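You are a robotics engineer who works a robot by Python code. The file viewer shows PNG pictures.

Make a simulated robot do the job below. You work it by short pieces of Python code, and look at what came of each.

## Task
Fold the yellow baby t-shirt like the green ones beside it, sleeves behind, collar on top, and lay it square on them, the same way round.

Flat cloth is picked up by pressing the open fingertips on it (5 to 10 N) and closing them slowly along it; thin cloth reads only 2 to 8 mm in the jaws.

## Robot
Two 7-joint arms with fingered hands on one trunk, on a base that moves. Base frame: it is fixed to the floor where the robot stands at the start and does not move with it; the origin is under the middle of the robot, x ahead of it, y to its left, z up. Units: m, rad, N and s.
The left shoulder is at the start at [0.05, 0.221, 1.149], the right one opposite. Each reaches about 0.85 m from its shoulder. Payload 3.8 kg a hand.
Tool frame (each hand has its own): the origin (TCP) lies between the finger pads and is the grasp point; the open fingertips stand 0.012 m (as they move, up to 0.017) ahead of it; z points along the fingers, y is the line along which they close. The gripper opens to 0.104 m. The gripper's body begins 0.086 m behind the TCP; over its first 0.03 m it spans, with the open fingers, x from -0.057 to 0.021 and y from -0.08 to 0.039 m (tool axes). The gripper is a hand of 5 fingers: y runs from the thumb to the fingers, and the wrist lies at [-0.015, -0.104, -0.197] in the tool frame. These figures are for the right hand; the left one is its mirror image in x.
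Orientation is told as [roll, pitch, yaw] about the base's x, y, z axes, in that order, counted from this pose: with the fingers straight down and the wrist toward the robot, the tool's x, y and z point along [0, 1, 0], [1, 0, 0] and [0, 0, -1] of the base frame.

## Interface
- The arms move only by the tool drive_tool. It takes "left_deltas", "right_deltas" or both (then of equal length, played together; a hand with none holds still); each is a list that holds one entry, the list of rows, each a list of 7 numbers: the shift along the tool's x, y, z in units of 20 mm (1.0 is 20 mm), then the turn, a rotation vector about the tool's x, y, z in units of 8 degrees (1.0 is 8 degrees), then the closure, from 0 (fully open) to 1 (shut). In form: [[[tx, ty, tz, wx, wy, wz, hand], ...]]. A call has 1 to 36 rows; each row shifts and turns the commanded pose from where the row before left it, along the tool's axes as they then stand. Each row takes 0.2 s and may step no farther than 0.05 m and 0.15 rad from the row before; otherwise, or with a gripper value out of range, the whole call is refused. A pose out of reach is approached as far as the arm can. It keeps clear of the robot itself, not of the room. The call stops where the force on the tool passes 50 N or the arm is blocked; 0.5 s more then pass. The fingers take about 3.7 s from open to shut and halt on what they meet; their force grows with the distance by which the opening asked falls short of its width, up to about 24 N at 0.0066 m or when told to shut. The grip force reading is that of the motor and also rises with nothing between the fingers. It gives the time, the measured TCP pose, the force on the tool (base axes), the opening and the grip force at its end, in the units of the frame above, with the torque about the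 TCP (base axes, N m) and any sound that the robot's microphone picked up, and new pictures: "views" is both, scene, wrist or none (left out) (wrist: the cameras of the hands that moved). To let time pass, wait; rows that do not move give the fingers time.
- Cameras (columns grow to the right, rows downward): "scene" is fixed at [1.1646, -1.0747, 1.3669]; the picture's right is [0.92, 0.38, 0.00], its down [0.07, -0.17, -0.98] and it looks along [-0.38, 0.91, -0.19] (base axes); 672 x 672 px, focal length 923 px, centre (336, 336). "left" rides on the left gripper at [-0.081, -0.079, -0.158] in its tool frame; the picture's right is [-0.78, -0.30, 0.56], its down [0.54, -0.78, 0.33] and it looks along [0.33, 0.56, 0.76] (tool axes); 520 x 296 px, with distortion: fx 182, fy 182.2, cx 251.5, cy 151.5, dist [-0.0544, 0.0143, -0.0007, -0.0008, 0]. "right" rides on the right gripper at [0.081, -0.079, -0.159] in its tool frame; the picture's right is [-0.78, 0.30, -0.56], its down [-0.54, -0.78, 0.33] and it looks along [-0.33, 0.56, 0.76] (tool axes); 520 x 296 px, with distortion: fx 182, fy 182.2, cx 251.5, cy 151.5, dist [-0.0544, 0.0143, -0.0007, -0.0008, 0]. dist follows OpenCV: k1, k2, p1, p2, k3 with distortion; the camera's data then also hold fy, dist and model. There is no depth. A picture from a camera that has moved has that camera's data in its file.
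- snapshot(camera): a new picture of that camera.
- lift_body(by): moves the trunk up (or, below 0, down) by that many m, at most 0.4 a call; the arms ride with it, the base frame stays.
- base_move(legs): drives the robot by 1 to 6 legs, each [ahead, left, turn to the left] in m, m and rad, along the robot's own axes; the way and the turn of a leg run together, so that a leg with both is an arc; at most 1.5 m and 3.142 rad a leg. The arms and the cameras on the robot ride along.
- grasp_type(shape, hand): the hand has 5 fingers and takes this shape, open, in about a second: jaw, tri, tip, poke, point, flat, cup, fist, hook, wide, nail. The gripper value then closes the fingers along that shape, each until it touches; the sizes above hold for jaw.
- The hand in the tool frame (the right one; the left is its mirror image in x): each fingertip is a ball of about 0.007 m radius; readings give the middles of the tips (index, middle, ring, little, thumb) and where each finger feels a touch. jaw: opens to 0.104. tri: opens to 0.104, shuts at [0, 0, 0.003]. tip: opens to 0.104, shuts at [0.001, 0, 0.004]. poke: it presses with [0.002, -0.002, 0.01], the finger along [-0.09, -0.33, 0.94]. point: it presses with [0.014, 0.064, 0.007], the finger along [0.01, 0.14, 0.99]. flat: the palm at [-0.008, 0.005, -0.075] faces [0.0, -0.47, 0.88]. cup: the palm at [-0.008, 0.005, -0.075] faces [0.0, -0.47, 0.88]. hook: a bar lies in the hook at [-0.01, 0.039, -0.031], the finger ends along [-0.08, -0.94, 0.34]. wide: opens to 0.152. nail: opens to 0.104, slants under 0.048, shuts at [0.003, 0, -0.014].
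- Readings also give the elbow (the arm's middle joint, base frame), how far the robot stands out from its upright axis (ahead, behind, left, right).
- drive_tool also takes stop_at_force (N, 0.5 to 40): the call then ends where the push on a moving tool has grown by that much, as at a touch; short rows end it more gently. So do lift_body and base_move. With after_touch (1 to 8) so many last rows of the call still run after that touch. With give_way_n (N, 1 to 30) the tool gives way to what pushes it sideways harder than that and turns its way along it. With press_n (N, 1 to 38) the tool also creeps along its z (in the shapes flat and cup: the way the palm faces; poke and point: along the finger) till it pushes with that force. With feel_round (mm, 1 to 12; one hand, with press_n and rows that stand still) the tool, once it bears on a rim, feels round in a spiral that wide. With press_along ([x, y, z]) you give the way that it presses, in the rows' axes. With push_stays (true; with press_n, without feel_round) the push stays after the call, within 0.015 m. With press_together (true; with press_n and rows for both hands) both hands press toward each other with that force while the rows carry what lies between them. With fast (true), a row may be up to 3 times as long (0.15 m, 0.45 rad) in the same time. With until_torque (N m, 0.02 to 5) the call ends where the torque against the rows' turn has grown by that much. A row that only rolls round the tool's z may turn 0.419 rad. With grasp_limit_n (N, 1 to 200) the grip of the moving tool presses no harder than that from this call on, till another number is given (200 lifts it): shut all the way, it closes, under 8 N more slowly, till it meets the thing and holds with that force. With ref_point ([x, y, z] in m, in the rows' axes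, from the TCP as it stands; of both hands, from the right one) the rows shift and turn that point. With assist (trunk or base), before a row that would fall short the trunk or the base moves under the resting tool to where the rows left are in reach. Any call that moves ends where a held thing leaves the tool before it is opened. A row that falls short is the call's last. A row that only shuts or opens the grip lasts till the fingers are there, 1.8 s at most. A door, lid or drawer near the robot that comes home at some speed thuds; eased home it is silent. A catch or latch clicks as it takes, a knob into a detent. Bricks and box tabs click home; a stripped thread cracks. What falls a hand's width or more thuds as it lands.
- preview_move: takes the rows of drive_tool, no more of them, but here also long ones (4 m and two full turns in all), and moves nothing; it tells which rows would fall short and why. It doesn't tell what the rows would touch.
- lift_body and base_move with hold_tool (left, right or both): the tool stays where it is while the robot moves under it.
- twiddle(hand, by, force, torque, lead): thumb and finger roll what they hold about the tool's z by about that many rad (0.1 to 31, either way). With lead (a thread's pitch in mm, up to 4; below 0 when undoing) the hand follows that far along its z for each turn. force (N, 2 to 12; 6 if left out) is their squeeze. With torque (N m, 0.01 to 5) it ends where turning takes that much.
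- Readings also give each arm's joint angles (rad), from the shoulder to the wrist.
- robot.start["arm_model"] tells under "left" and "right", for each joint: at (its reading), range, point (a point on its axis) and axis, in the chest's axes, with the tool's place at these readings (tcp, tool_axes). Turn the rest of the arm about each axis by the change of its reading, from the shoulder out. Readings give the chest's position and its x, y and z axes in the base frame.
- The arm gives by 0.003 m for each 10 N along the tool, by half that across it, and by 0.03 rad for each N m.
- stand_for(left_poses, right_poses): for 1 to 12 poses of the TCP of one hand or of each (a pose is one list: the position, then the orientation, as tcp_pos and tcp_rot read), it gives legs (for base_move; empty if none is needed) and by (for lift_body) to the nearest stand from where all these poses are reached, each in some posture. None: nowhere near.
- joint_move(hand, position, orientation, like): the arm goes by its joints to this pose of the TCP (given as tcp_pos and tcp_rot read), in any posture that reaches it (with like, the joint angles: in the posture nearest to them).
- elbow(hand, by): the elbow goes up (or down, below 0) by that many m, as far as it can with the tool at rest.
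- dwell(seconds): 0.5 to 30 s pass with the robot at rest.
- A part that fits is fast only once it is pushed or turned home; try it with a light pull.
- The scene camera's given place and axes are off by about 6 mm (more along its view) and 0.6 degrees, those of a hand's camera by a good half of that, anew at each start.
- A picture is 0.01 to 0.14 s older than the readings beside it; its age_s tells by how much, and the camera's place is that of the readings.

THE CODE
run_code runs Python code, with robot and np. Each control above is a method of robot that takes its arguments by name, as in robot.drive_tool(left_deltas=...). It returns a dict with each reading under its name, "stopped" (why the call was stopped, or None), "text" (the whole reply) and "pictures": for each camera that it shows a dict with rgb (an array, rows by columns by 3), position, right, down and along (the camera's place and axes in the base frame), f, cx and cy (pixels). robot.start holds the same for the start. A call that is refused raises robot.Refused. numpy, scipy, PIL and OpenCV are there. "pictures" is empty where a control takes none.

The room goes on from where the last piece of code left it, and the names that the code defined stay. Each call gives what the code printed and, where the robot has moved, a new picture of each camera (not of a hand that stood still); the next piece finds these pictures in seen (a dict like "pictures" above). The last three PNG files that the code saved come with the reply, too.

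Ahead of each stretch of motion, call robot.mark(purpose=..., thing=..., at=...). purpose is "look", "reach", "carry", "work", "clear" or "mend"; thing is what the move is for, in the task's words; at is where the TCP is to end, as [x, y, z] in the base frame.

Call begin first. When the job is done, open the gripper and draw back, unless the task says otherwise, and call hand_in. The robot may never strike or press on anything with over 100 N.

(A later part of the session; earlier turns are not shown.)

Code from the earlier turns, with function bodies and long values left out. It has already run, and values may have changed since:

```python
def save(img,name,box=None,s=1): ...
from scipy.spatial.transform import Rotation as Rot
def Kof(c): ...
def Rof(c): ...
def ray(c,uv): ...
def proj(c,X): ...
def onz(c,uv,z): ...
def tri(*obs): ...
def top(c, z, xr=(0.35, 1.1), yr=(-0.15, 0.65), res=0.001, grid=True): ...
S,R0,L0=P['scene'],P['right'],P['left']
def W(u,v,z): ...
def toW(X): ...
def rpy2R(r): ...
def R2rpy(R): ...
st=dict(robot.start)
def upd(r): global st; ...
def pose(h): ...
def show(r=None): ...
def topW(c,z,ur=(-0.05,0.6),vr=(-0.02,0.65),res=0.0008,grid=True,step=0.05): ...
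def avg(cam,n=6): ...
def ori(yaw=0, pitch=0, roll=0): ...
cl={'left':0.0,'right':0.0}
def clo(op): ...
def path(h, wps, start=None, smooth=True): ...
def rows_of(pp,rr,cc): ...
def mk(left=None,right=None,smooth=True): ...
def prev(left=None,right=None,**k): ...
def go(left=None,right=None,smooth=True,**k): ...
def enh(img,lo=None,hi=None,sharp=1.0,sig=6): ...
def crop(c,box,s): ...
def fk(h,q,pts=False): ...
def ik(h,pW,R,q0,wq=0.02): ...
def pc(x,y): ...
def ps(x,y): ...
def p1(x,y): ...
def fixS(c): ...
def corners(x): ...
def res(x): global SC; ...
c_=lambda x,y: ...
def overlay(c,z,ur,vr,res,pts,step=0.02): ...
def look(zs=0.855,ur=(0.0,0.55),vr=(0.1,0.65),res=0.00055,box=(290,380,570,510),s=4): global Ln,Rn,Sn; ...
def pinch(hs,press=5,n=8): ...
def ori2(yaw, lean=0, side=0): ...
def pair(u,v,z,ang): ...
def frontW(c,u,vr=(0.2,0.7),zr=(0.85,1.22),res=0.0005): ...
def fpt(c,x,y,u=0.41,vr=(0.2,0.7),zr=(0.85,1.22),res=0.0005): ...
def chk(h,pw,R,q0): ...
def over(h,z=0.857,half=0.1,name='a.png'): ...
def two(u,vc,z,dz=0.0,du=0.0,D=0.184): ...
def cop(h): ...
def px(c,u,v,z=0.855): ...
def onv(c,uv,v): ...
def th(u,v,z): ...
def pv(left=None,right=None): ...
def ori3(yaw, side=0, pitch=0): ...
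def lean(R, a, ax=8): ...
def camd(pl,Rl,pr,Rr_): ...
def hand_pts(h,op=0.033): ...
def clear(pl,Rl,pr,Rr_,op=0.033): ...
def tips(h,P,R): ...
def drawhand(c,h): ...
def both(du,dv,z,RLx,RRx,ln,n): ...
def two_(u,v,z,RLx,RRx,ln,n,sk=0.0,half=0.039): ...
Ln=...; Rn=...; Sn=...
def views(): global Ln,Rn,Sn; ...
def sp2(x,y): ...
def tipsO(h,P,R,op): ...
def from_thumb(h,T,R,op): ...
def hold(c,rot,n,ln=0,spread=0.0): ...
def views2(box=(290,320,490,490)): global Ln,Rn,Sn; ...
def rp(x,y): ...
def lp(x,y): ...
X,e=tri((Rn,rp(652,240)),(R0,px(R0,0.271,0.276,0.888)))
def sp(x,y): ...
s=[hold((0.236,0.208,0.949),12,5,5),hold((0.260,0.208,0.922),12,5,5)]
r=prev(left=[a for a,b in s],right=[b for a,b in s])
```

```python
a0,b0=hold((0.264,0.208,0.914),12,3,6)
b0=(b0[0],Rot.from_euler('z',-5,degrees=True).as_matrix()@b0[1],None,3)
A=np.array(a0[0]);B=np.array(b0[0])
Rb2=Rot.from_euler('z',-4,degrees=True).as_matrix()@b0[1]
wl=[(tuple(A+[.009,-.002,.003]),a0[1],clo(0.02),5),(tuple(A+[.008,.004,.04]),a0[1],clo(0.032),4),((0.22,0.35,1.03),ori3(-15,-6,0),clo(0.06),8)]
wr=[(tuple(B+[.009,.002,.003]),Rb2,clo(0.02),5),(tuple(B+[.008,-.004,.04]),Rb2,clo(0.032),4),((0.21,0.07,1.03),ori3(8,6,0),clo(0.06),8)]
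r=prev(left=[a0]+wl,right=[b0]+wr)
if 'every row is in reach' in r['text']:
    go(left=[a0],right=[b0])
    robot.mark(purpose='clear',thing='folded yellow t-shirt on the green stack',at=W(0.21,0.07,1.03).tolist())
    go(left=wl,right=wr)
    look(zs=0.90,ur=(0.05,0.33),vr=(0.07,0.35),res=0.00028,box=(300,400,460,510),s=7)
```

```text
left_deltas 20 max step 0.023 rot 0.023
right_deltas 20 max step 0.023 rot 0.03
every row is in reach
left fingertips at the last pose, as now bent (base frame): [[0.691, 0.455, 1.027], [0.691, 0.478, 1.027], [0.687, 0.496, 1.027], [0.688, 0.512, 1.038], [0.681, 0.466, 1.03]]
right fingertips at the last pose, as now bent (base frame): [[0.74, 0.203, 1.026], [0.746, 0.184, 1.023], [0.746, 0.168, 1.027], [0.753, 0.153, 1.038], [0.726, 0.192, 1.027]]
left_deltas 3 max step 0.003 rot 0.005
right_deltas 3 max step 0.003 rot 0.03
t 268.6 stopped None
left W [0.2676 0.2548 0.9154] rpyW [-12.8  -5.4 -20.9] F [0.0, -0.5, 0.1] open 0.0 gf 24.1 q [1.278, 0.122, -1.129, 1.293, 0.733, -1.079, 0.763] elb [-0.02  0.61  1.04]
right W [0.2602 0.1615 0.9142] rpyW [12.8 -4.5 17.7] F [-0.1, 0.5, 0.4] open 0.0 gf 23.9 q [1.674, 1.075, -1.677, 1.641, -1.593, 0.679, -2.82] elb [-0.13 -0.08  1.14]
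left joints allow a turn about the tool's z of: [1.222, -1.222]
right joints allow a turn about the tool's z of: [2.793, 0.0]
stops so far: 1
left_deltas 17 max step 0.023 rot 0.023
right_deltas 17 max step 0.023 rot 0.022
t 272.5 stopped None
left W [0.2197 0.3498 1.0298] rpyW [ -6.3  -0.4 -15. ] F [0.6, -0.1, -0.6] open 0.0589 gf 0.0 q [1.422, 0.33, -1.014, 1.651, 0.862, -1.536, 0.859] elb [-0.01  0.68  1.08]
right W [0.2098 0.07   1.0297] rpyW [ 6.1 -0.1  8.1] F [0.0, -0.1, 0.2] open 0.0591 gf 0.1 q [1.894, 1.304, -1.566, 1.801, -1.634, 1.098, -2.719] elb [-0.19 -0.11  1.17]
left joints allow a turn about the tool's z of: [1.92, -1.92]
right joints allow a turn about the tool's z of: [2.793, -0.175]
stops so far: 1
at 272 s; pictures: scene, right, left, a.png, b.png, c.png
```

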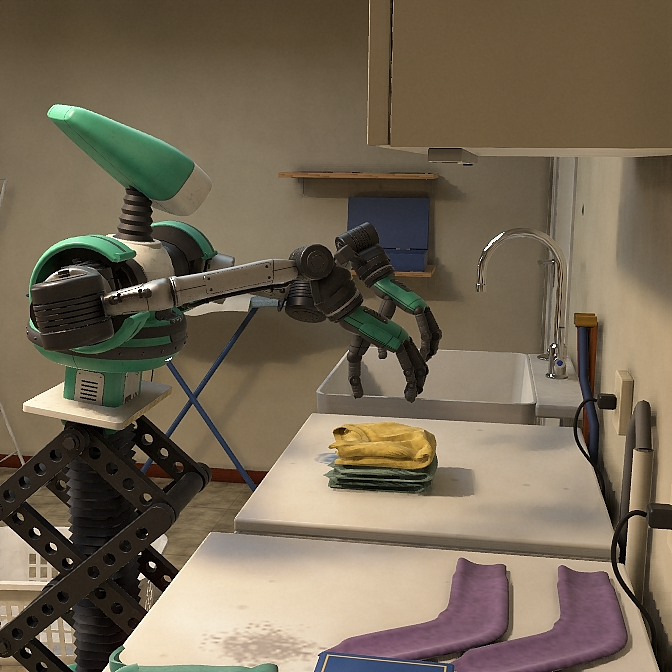

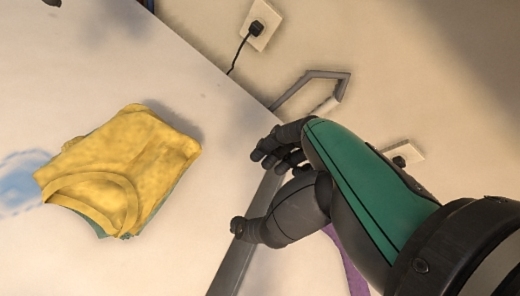

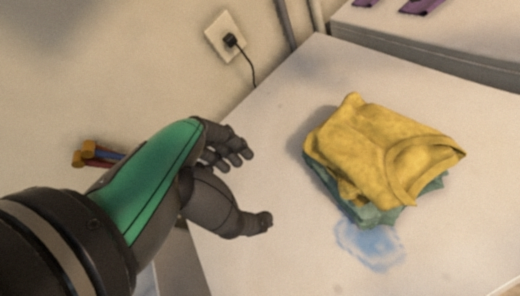

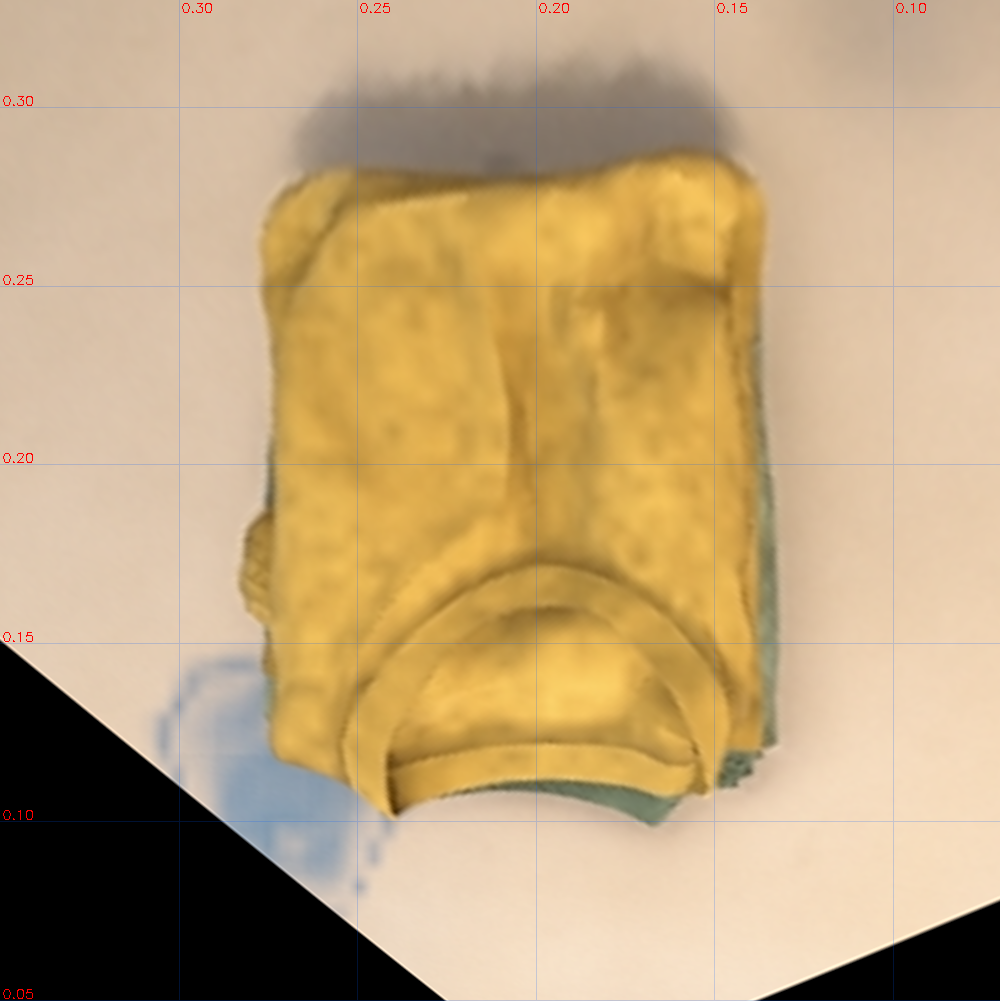

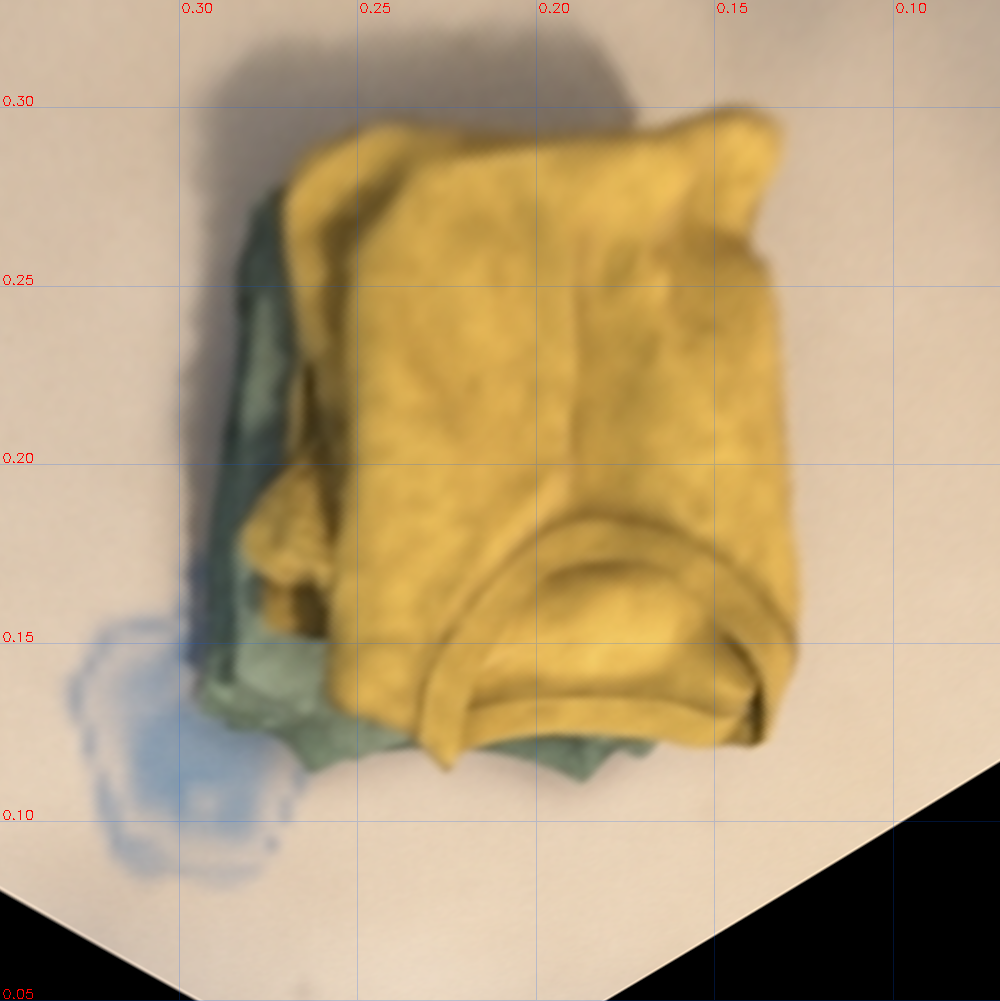

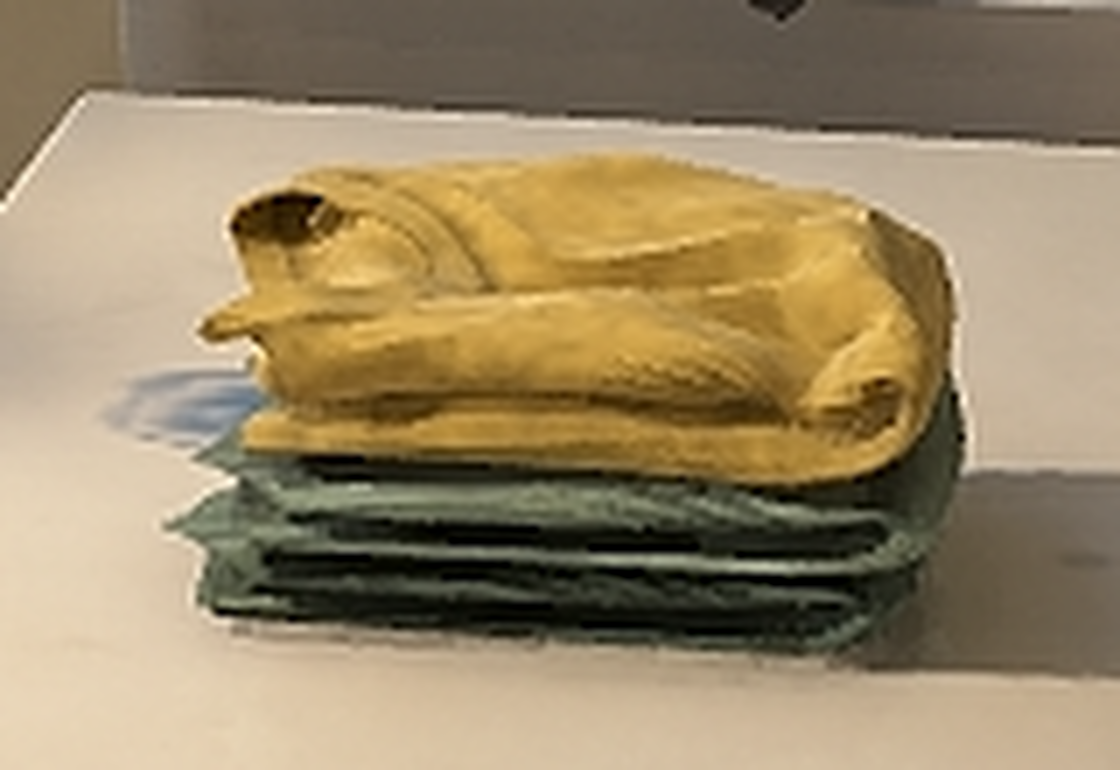

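```python
Ln=avg('left',8);Rn=avg('right',5);Sn=fixS(avg('scene',6))
save(crop(Ln,(295,130,405,240),9),'a.png');save(crop(Rn,(25,95,215,245),5.5),'b.png')
def t2(a,b): 
    X,e=tri((Rn,px(Rn,*a,0.9)),(Ln,px(Ln,a[0]+0.0105,b,0.9)));return toW(X).round(3),e
print('peek',t2((0.168,0.283),0.283))
print('tipL',t2((0.101,0.239),0.2255),'tipR',t2((0.108,0.152),0.138),'neck',t2((0.172,0.198),0.18),'shL',t2((0.118,0.273),0.257))
print(toW(Ln['position']),toW(Rn['position']))
def sp(x,y): return (300+x/7,400+y/7)
print(onv(Sn,sp(620,155),0.25),onv(Sn,sp(340,170),0.245),onv(Sn,sp(600,292),0.165),onv(Sn,sp(870,212),0.24),onv(Sn,sp(955,310),0.25),onv(Sn,sp(965,440),0.25),onv(Sn,sp(600,478),0.145))
```

```text
peek (array([0.173, 0.283, 0.901]), [0.0052, 0.0052])
tipL (array([0.108, 0.231, 0.92 ]), [0.005, 0.005]) tipR (array([0.114, 0.15 , 0.921]), [0.005, 0.005]) neck (array([0.173, 0.192, 0.926]), [0.0048, 0.0048]) shL (array([0.123, 0.261, 0.924]), [0.0049, 0.0049])
[0.1263573  0.30812109 1.195     ] [0.12344052 0.12183759 1.1952    ]
[0.202 0.25  0.932] [0.135 0.245 0.925] [0.207 0.165 0.923] [0.264 0.24  0.924] [0.284 0.25  0.897] [0.288 0.25  0.865] [0.209 0.145 0.885]
at 272 s; pictures: a.png, b.png
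```

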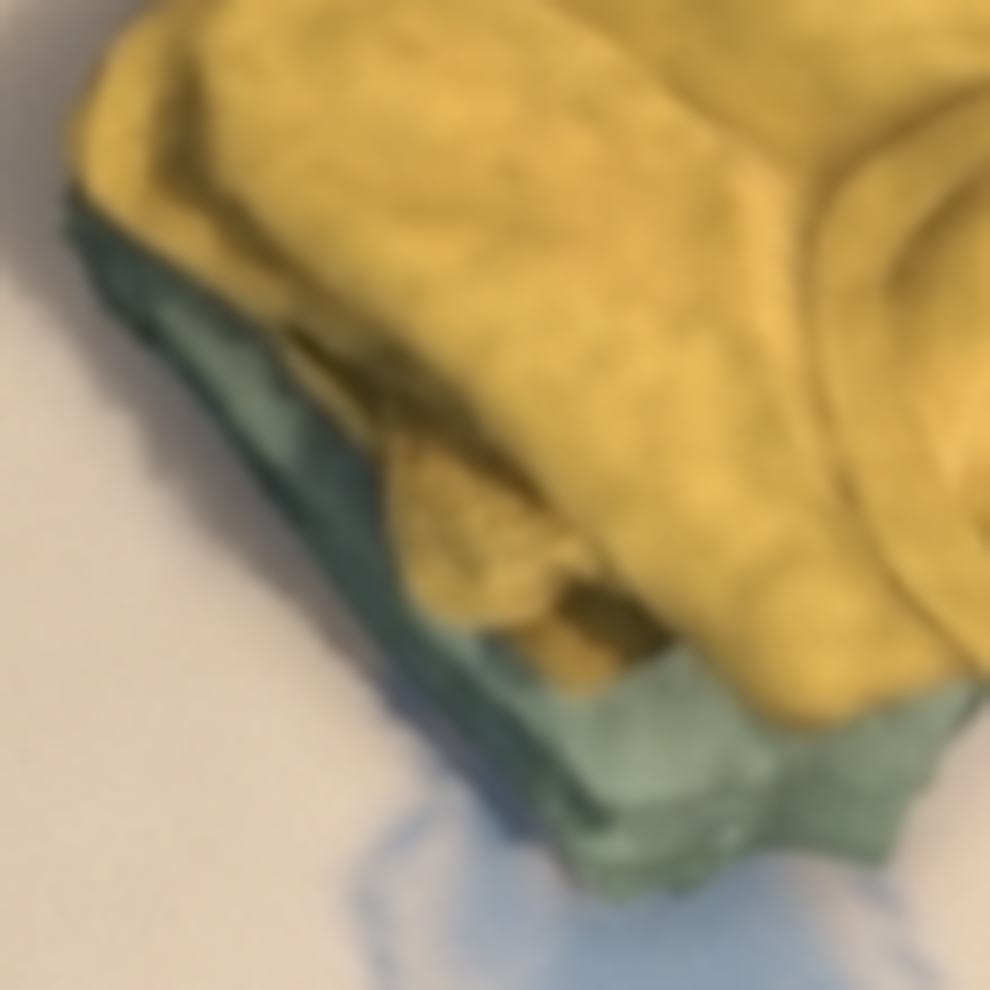

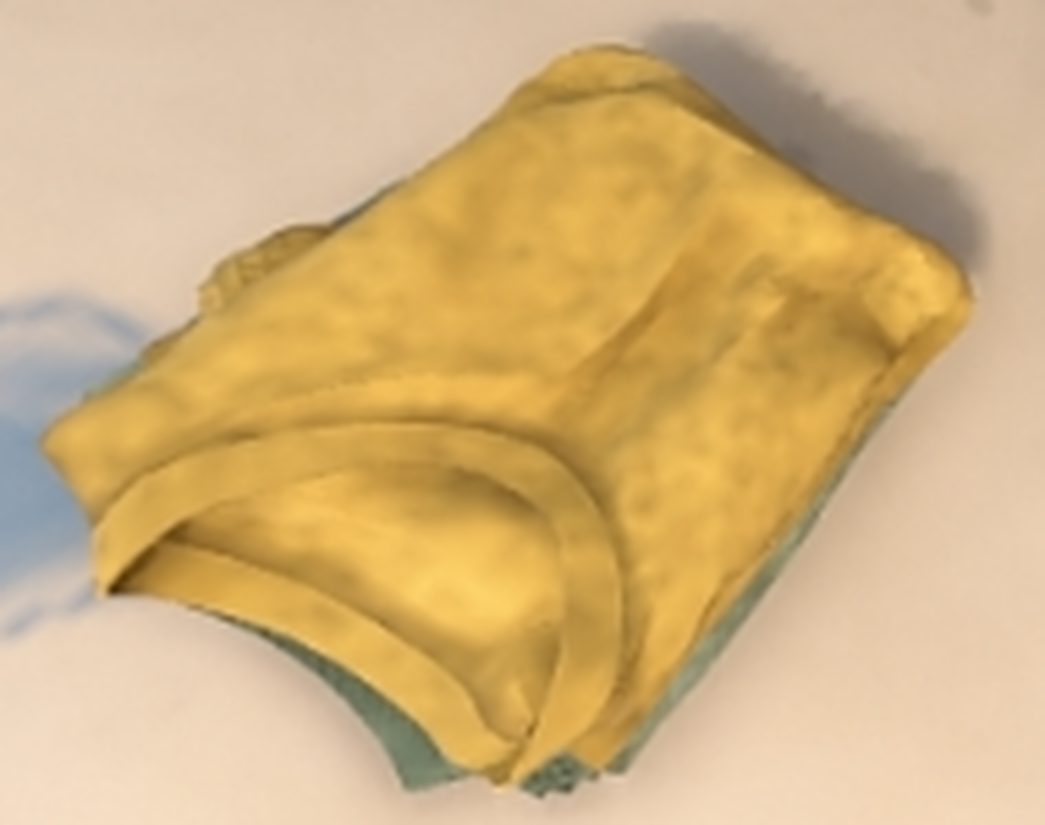

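```python
robot.mark(purpose='work',thing='tuck in the sleeve corner of the yellow t-shirt',at=W(0.18,0.33,0.88).tolist())
Rf=ori(-85,-22)
print(pv([((0.19,0.40,0.93),ori(-60,-15),None,8),((0.185,0.38,0.87),Rf,None,5),((0.185,0.33,0.87),Rf,None,3),((0.2,0.30,0.92),ori(-85,-28),None,4),((0.21,0.22,0.90),ori(-85,-28),None,4),((0.21,0.22,0.84),None,None,4)]))
upd(robot.grasp_type(shape='flat',hand='left'));cl['left']=0.0
T=np.array(st['left_fingertips']);print(T, T@np.array([0,-.47,.88]),st['left_opening'])
save(crop(avg('right',3),(0,0,200,150),4),'a.png');save(crop(fixS(avg('scene',4)),(300,200,520,420),4.5),'c.png')
```

```text
every row is in reach
[[-0.0117  0.0941 -0.0225]
 [ 0.0104  0.1004 -0.0144]
 [ 0.0305  0.0901 -0.0173]
 [ 0.0544  0.0727 -0.0328]
 [-0.0471  0.0521 -0.0457]] [-0.064027 -0.05986  -0.057571 -0.063033 -0.064703] 0.096
at 273 s; pictures: scene, left, a.png, c.png
```

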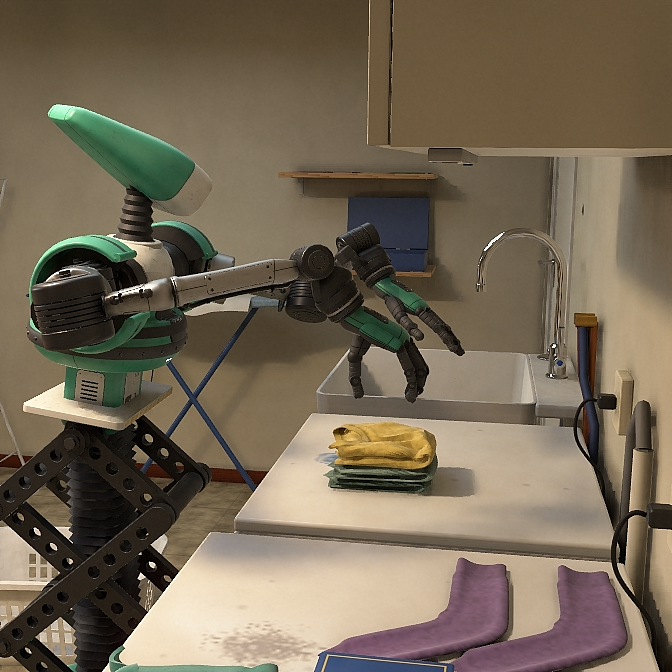

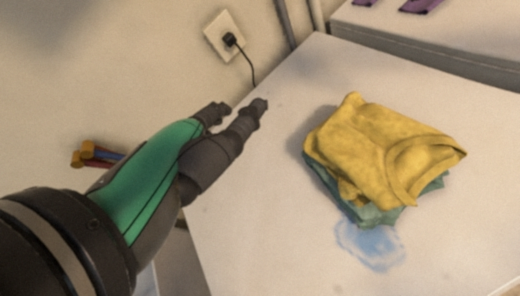

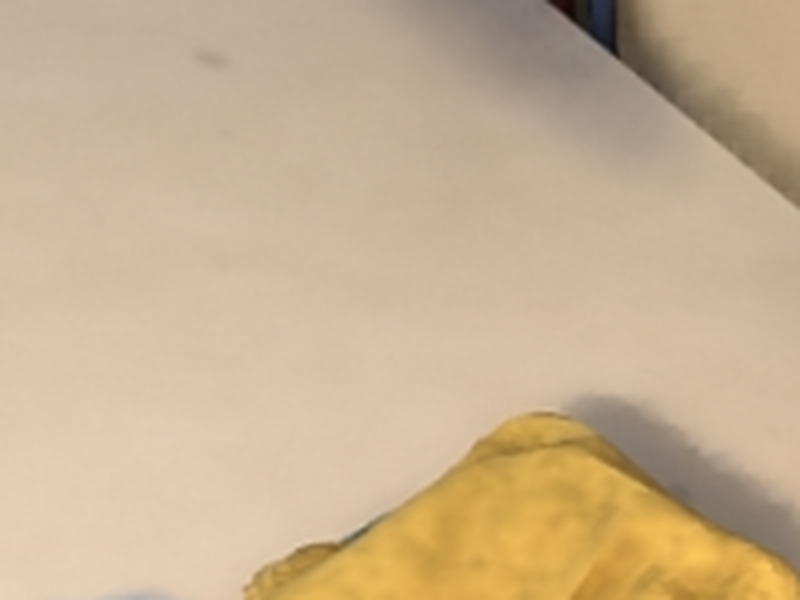

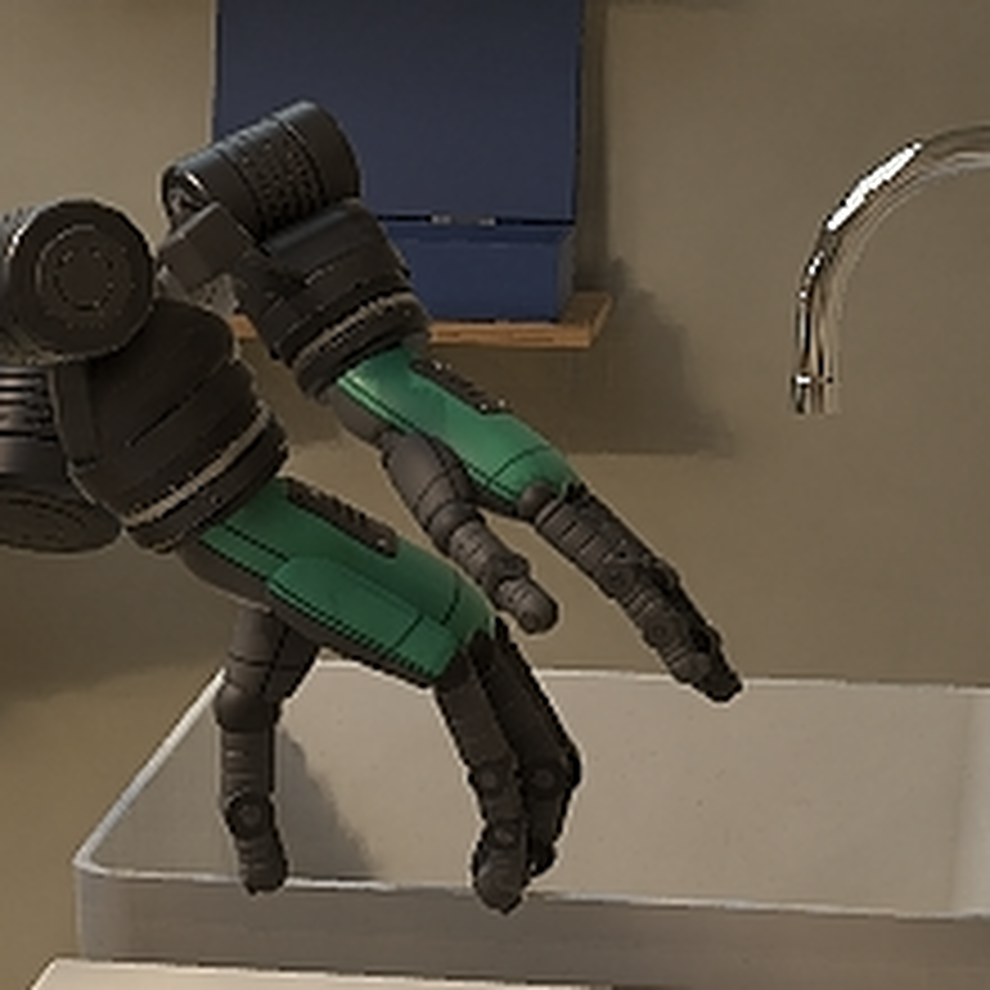

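```python
TM=np.array(st['left_fingertips'][1])
def mid(P,R): return tuple(np.array(P)-(toW(W(0,0,0)+R@TM)-toW(W(0,0,0))))
Rf=ori(-88,-24)
wl=[(mid((0.225,0.345,0.965),ori(-55,-14)),ori(-55,-14),None,6),(mid((0.190,0.318,0.912),Rf),Rf,None,6),(mid((0.188,0.300,0.905),Rf),Rf,None,3)]
print([np.round(w[0],3) for w in wl])
r=prev(left=wl)
if 'every row is in reach' in r['text']:
    go(left=wl)
    p,R=pose('left');T=p+np.array(st['left_fingertips'])@R.T;print(toW(T).round(3))
    save(crop(avg('left',4),(170,50,330,190),6.5),'a.png');save(crop(avg('right',4),(0,60,215,245),5),'b.png')
```

```text
[array([0.163, 0.416, 0.927]), array([0.177, 0.403, 0.858]), array([0.175, 0.385, 0.851])]
left_deltas 15 max step 0.03 rot 0.122
every row is in reach
left fingertips at the last pose, as now bent (base frame): [[0.64, 0.416, 0.91], [0.664, 0.414, 0.905], [0.681, 0.429, 0.903], [0.697, 0.456, 0.911], [0.594, 0.453, 0.914]]
left_deltas 15 max step 0.03 rot 0.122
t 276.9 stopped None
left W [0.1744 0.3863 0.8511] rpyW [ -0.2 -24.  -87.9] F [0.4, 0.1, -0.3] open 0.0 gf 0.0 q [0.955, 0.585, -0.941, 1.47, 1.861, -1.012, -1.119] elb [-0.09  0.75  0.98]
right W [0.2104 0.0701 1.0294] rpyW [6.1 0.  8.1] F [0.2, -0.2, 0.1] open 0.0592 gf 0.0 q [1.894, 1.302, -1.566, 1.799, -1.632, 1.1, -2.719] elb [-0.19 -0.11  1.17]
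left joints allow a turn about the tool's z of: [2.094, -3.665]
stops so far: 1
[[0.166 0.309 0.912]
 [0.188 0.298 0.912]
 [0.21  0.309 0.913]
 [0.231 0.335 0.916]
 [0.136 0.352 0.917]]
at 277 s; pictures: scene, left, a.png, b.png
```

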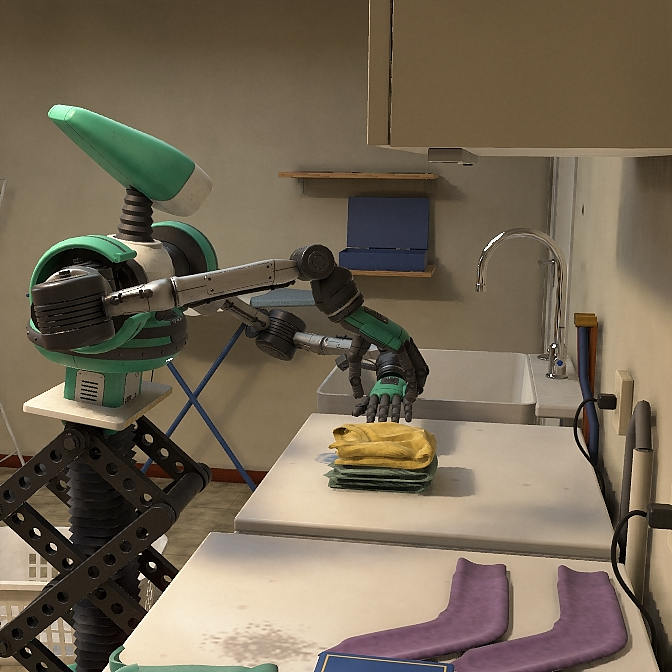

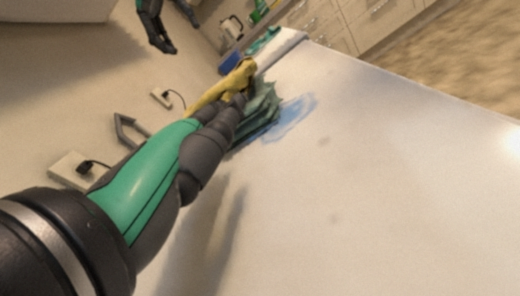

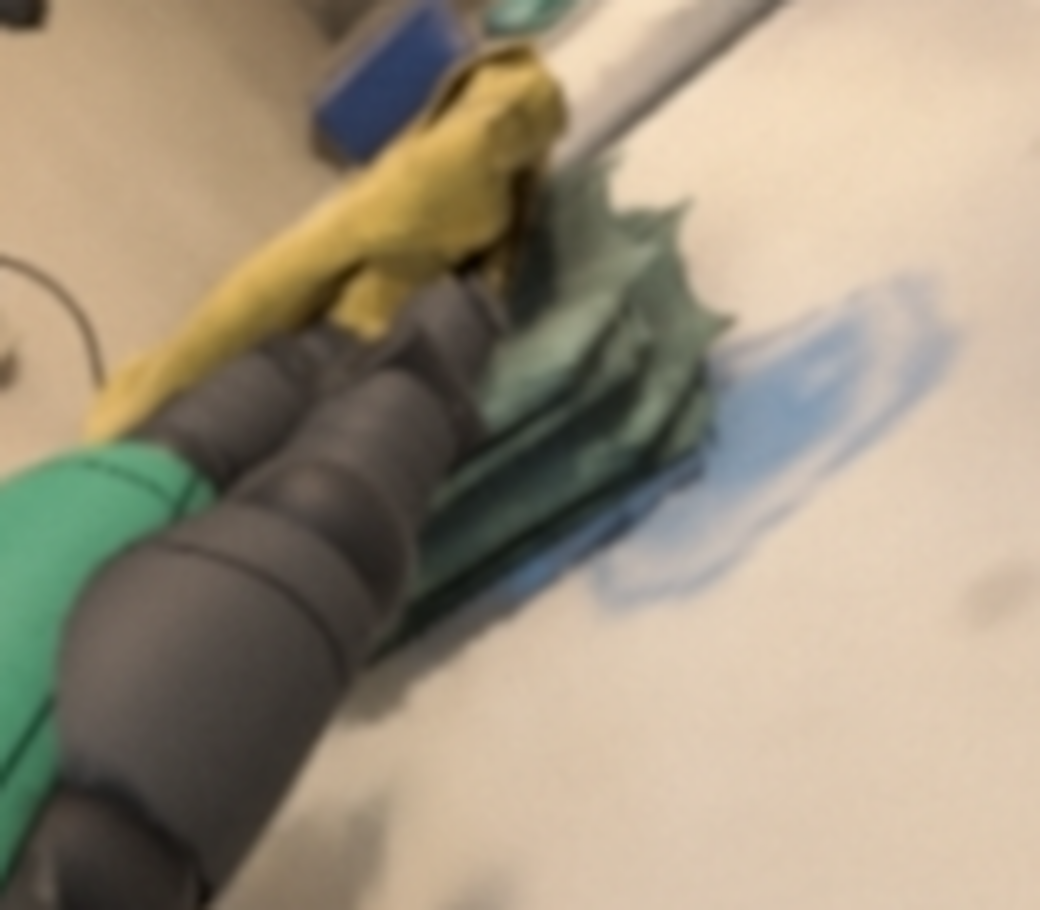

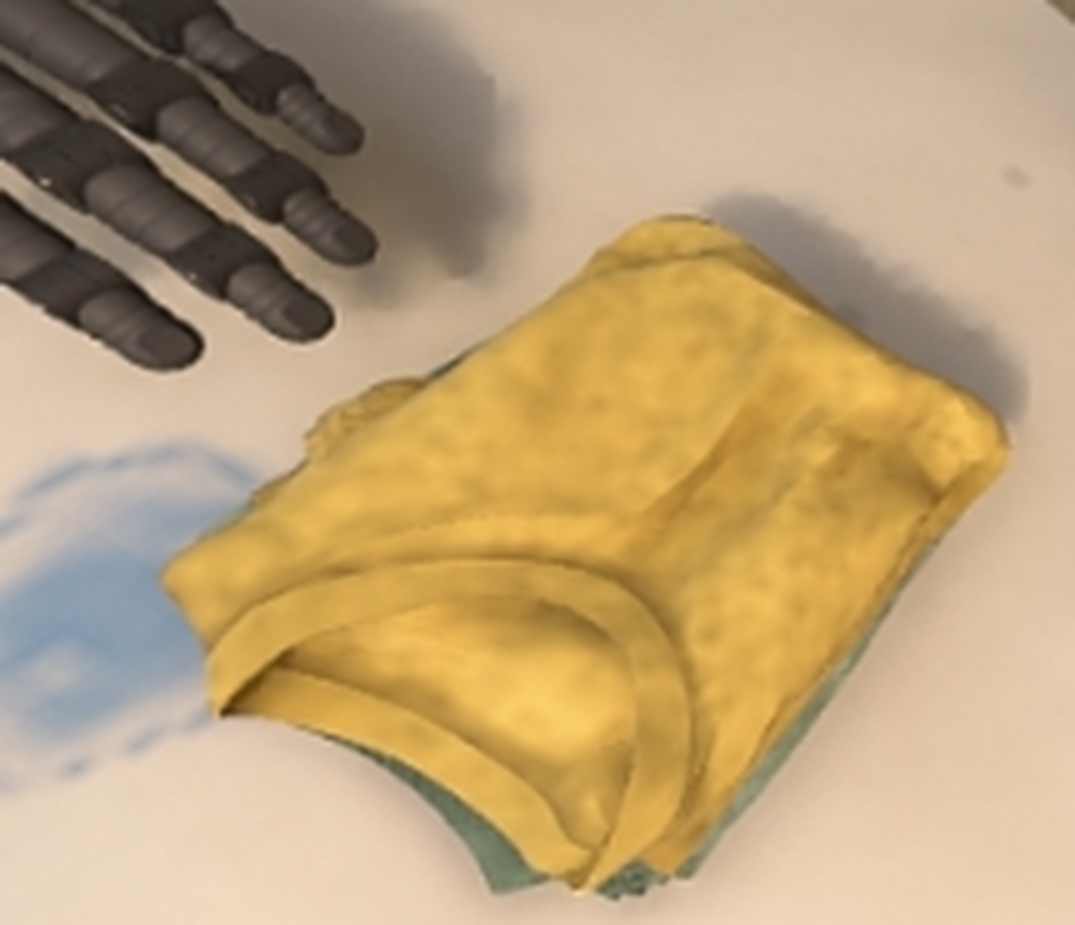

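```python
TM=np.array(st['left_fingertips'][1])
wl=[(mid((0.185,0.293,0.9045),Rf),Rf,None,2),(mid((0.185,0.264,0.905),Rf),Rf,None,6)]
go(left=wl)
p,R=pose('left');T=p+np.array(st['left_fingertips'])@R.T;print(toW(T).round(3))
save(crop(avg('left',4),(170,50,330,190),6.5),'a.png');save(crop(avg('right',4),(0,60,215,245),5),'b.png')
save(crop(fixS(avg('scene',5)),(300,390,460,500),7),'c.png')
```

```text
left_deltas 8 max step 0.006 rot 0.001
t 278.9 stopped None
left W [0.1712 0.3524 0.8432] rpyW [ -0.2 -24.  -87.9] F [0.4, 0.3, -0.3] open 0.0 gf 0.0 q [0.96, 0.513, -0.972, 1.45, 1.805, -0.97, -1.08] elb [-0.08  0.73  0.98]
right W [0.2104 0.0701 1.0296] rpyW [6.1 0.  8.1] F [0.4, -0.3, 0.3] open 0.0592 gf 0.0 q [1.894, 1.302, -1.566, 1.799, -1.632, 1.1, -2.719] elb [-0.19 -0.11  1.17]
left joints allow a turn about the tool's z of: [2.094, -3.665]
stops so far: 1
[[0.163 0.275 0.904]
 [0.185 0.264 0.904]
 [0.206 0.275 0.905]
 [0.228 0.301 0.908]
 [0.133 0.318 0.909]]
at 279 s; pictures: scene, left, a.png, b.png, c.png
```

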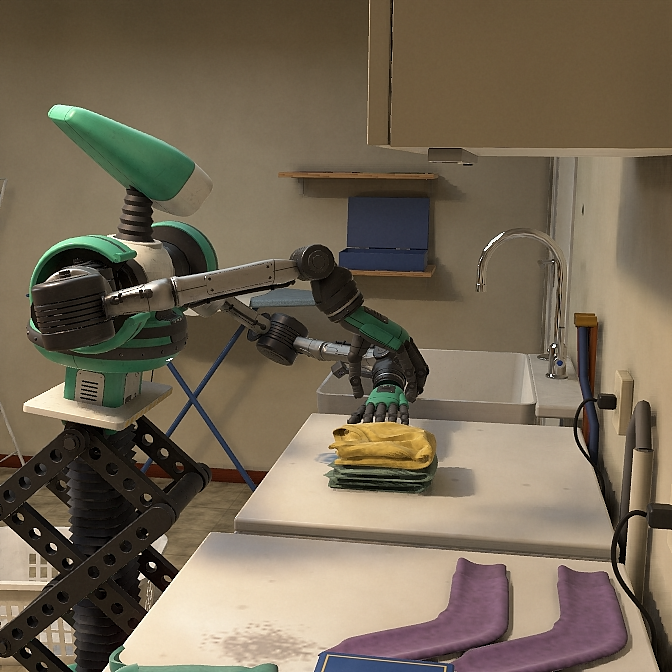

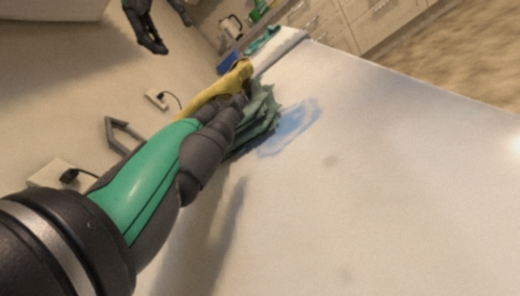

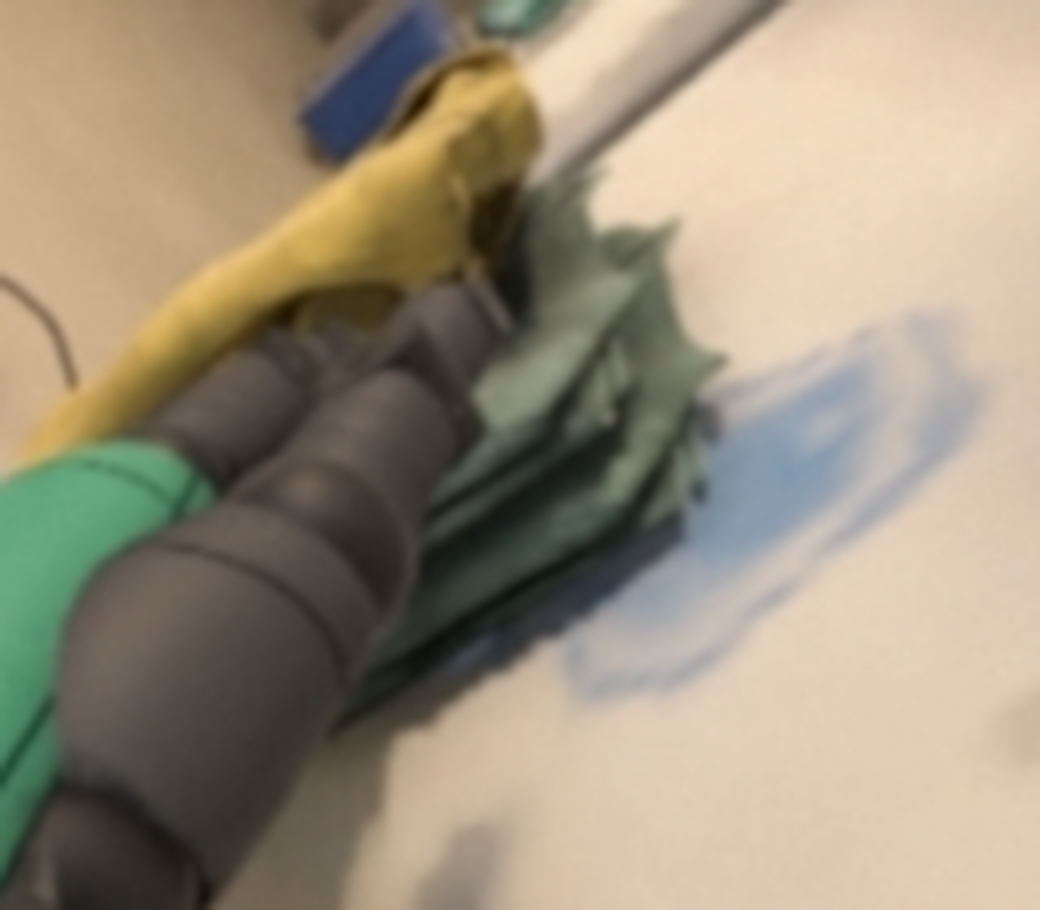

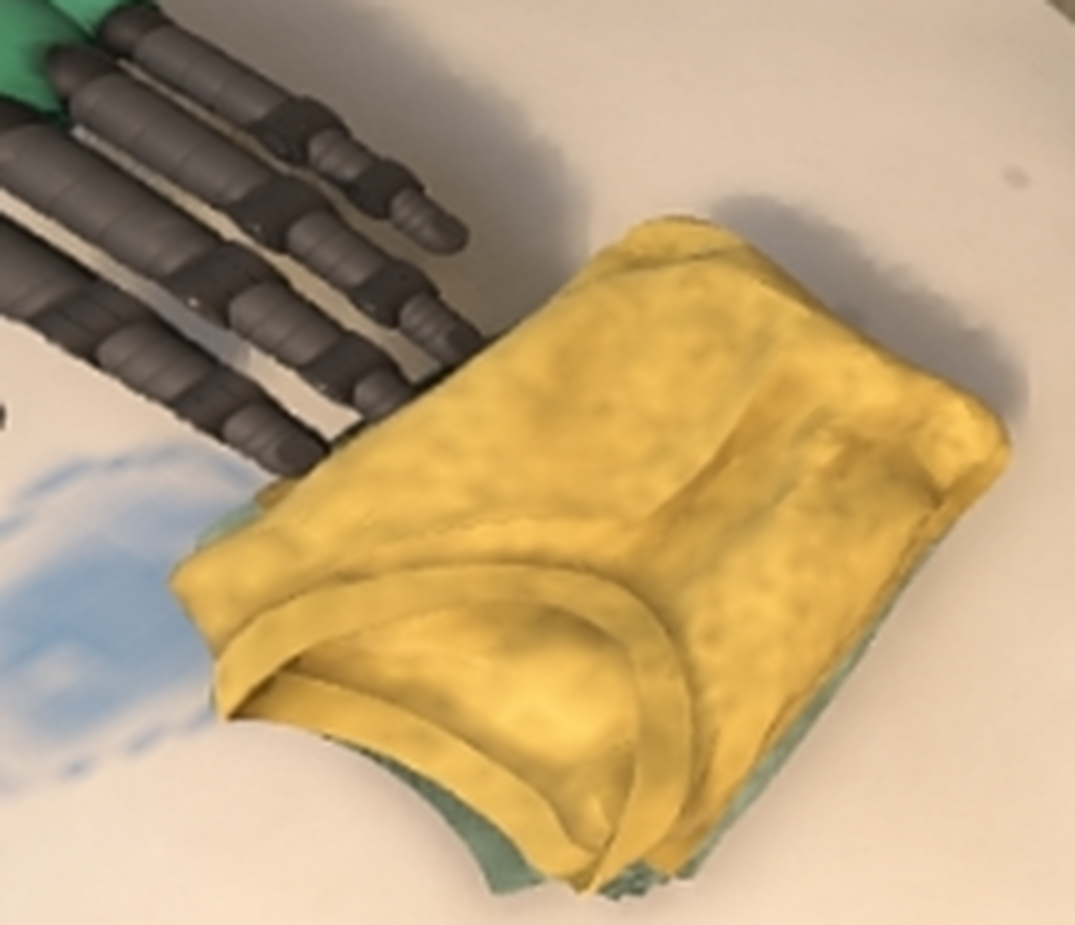

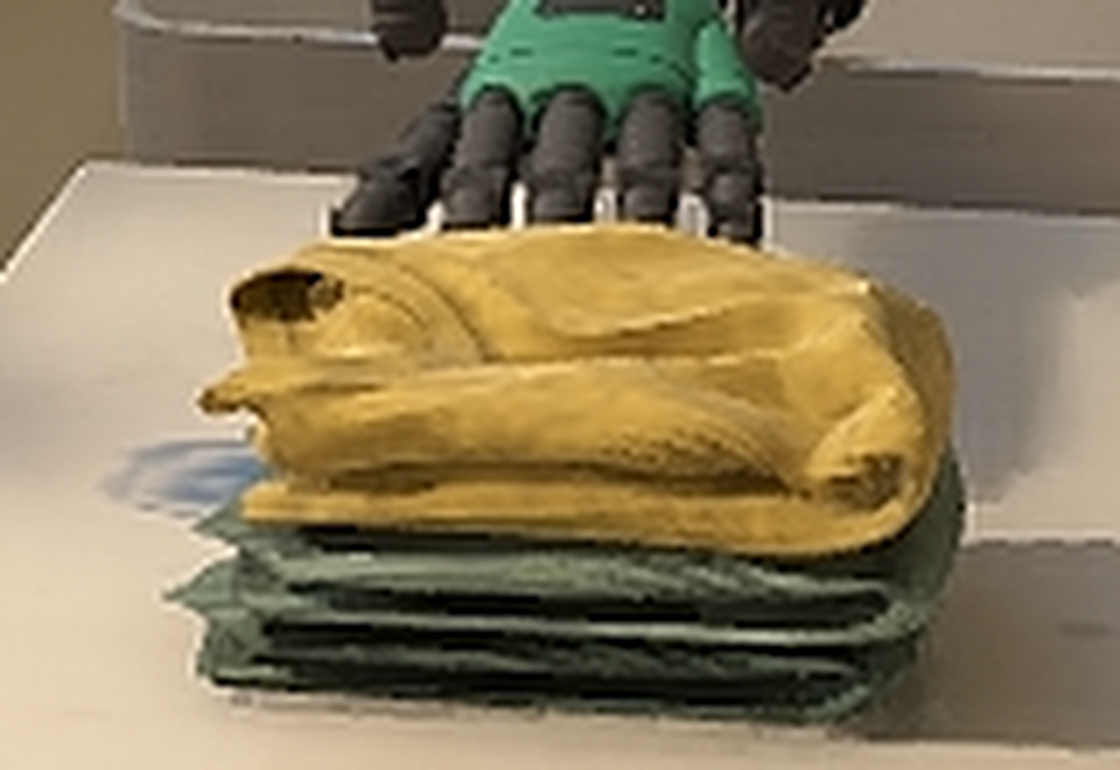

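```python
Rp=ori(-88,-33)
wl=[(mid((0.183,0.256,0.9045),Rf),Rf,None,3),(mid((0.184,0.292,0.907),Rf),Rf,None,5),(mid((0.19,0.296,0.945),Rf),Rf,None,4)]
go(left=wl)
save(crop(avg('left',4),(170,50,370,220),5.2),'a.png');save(crop(avg('right',4),(0,60,215,245),5),'b.png')
save(crop(fixS(avg('scene',5)),(300,390,460,500),7),'c.png')
```

```text
left_deltas 12 max step 0.014 rot 0.001
t 281.8 stopped None
left W [0.1767 0.3844 0.885 ] rpyW [  0.4 -24.  -88.2] F [0.5, 0.0, -0.3] open 0.0 gf 0.1 q [1.005, 0.599, -0.934, 1.517, 1.854, -1.028, -1.045] elb [-0.08  0.75  1.  ]
right W [0.2103 0.0702 1.0295] rpyW [6.1 0.  8.1] F [0.3, -0.2, 0.1] open 0.0592 gf 0.0 q [1.894, 1.302, -1.566, 1.799, -1.632, 1.1, -2.719] elb [-0.19 -0.11  1.17]
left joints allow a turn about the tool's z of: [2.094, -3.491]
stops so far: 1
at 282 s; pictures: scene, left, a.png, b.png, c.png
```

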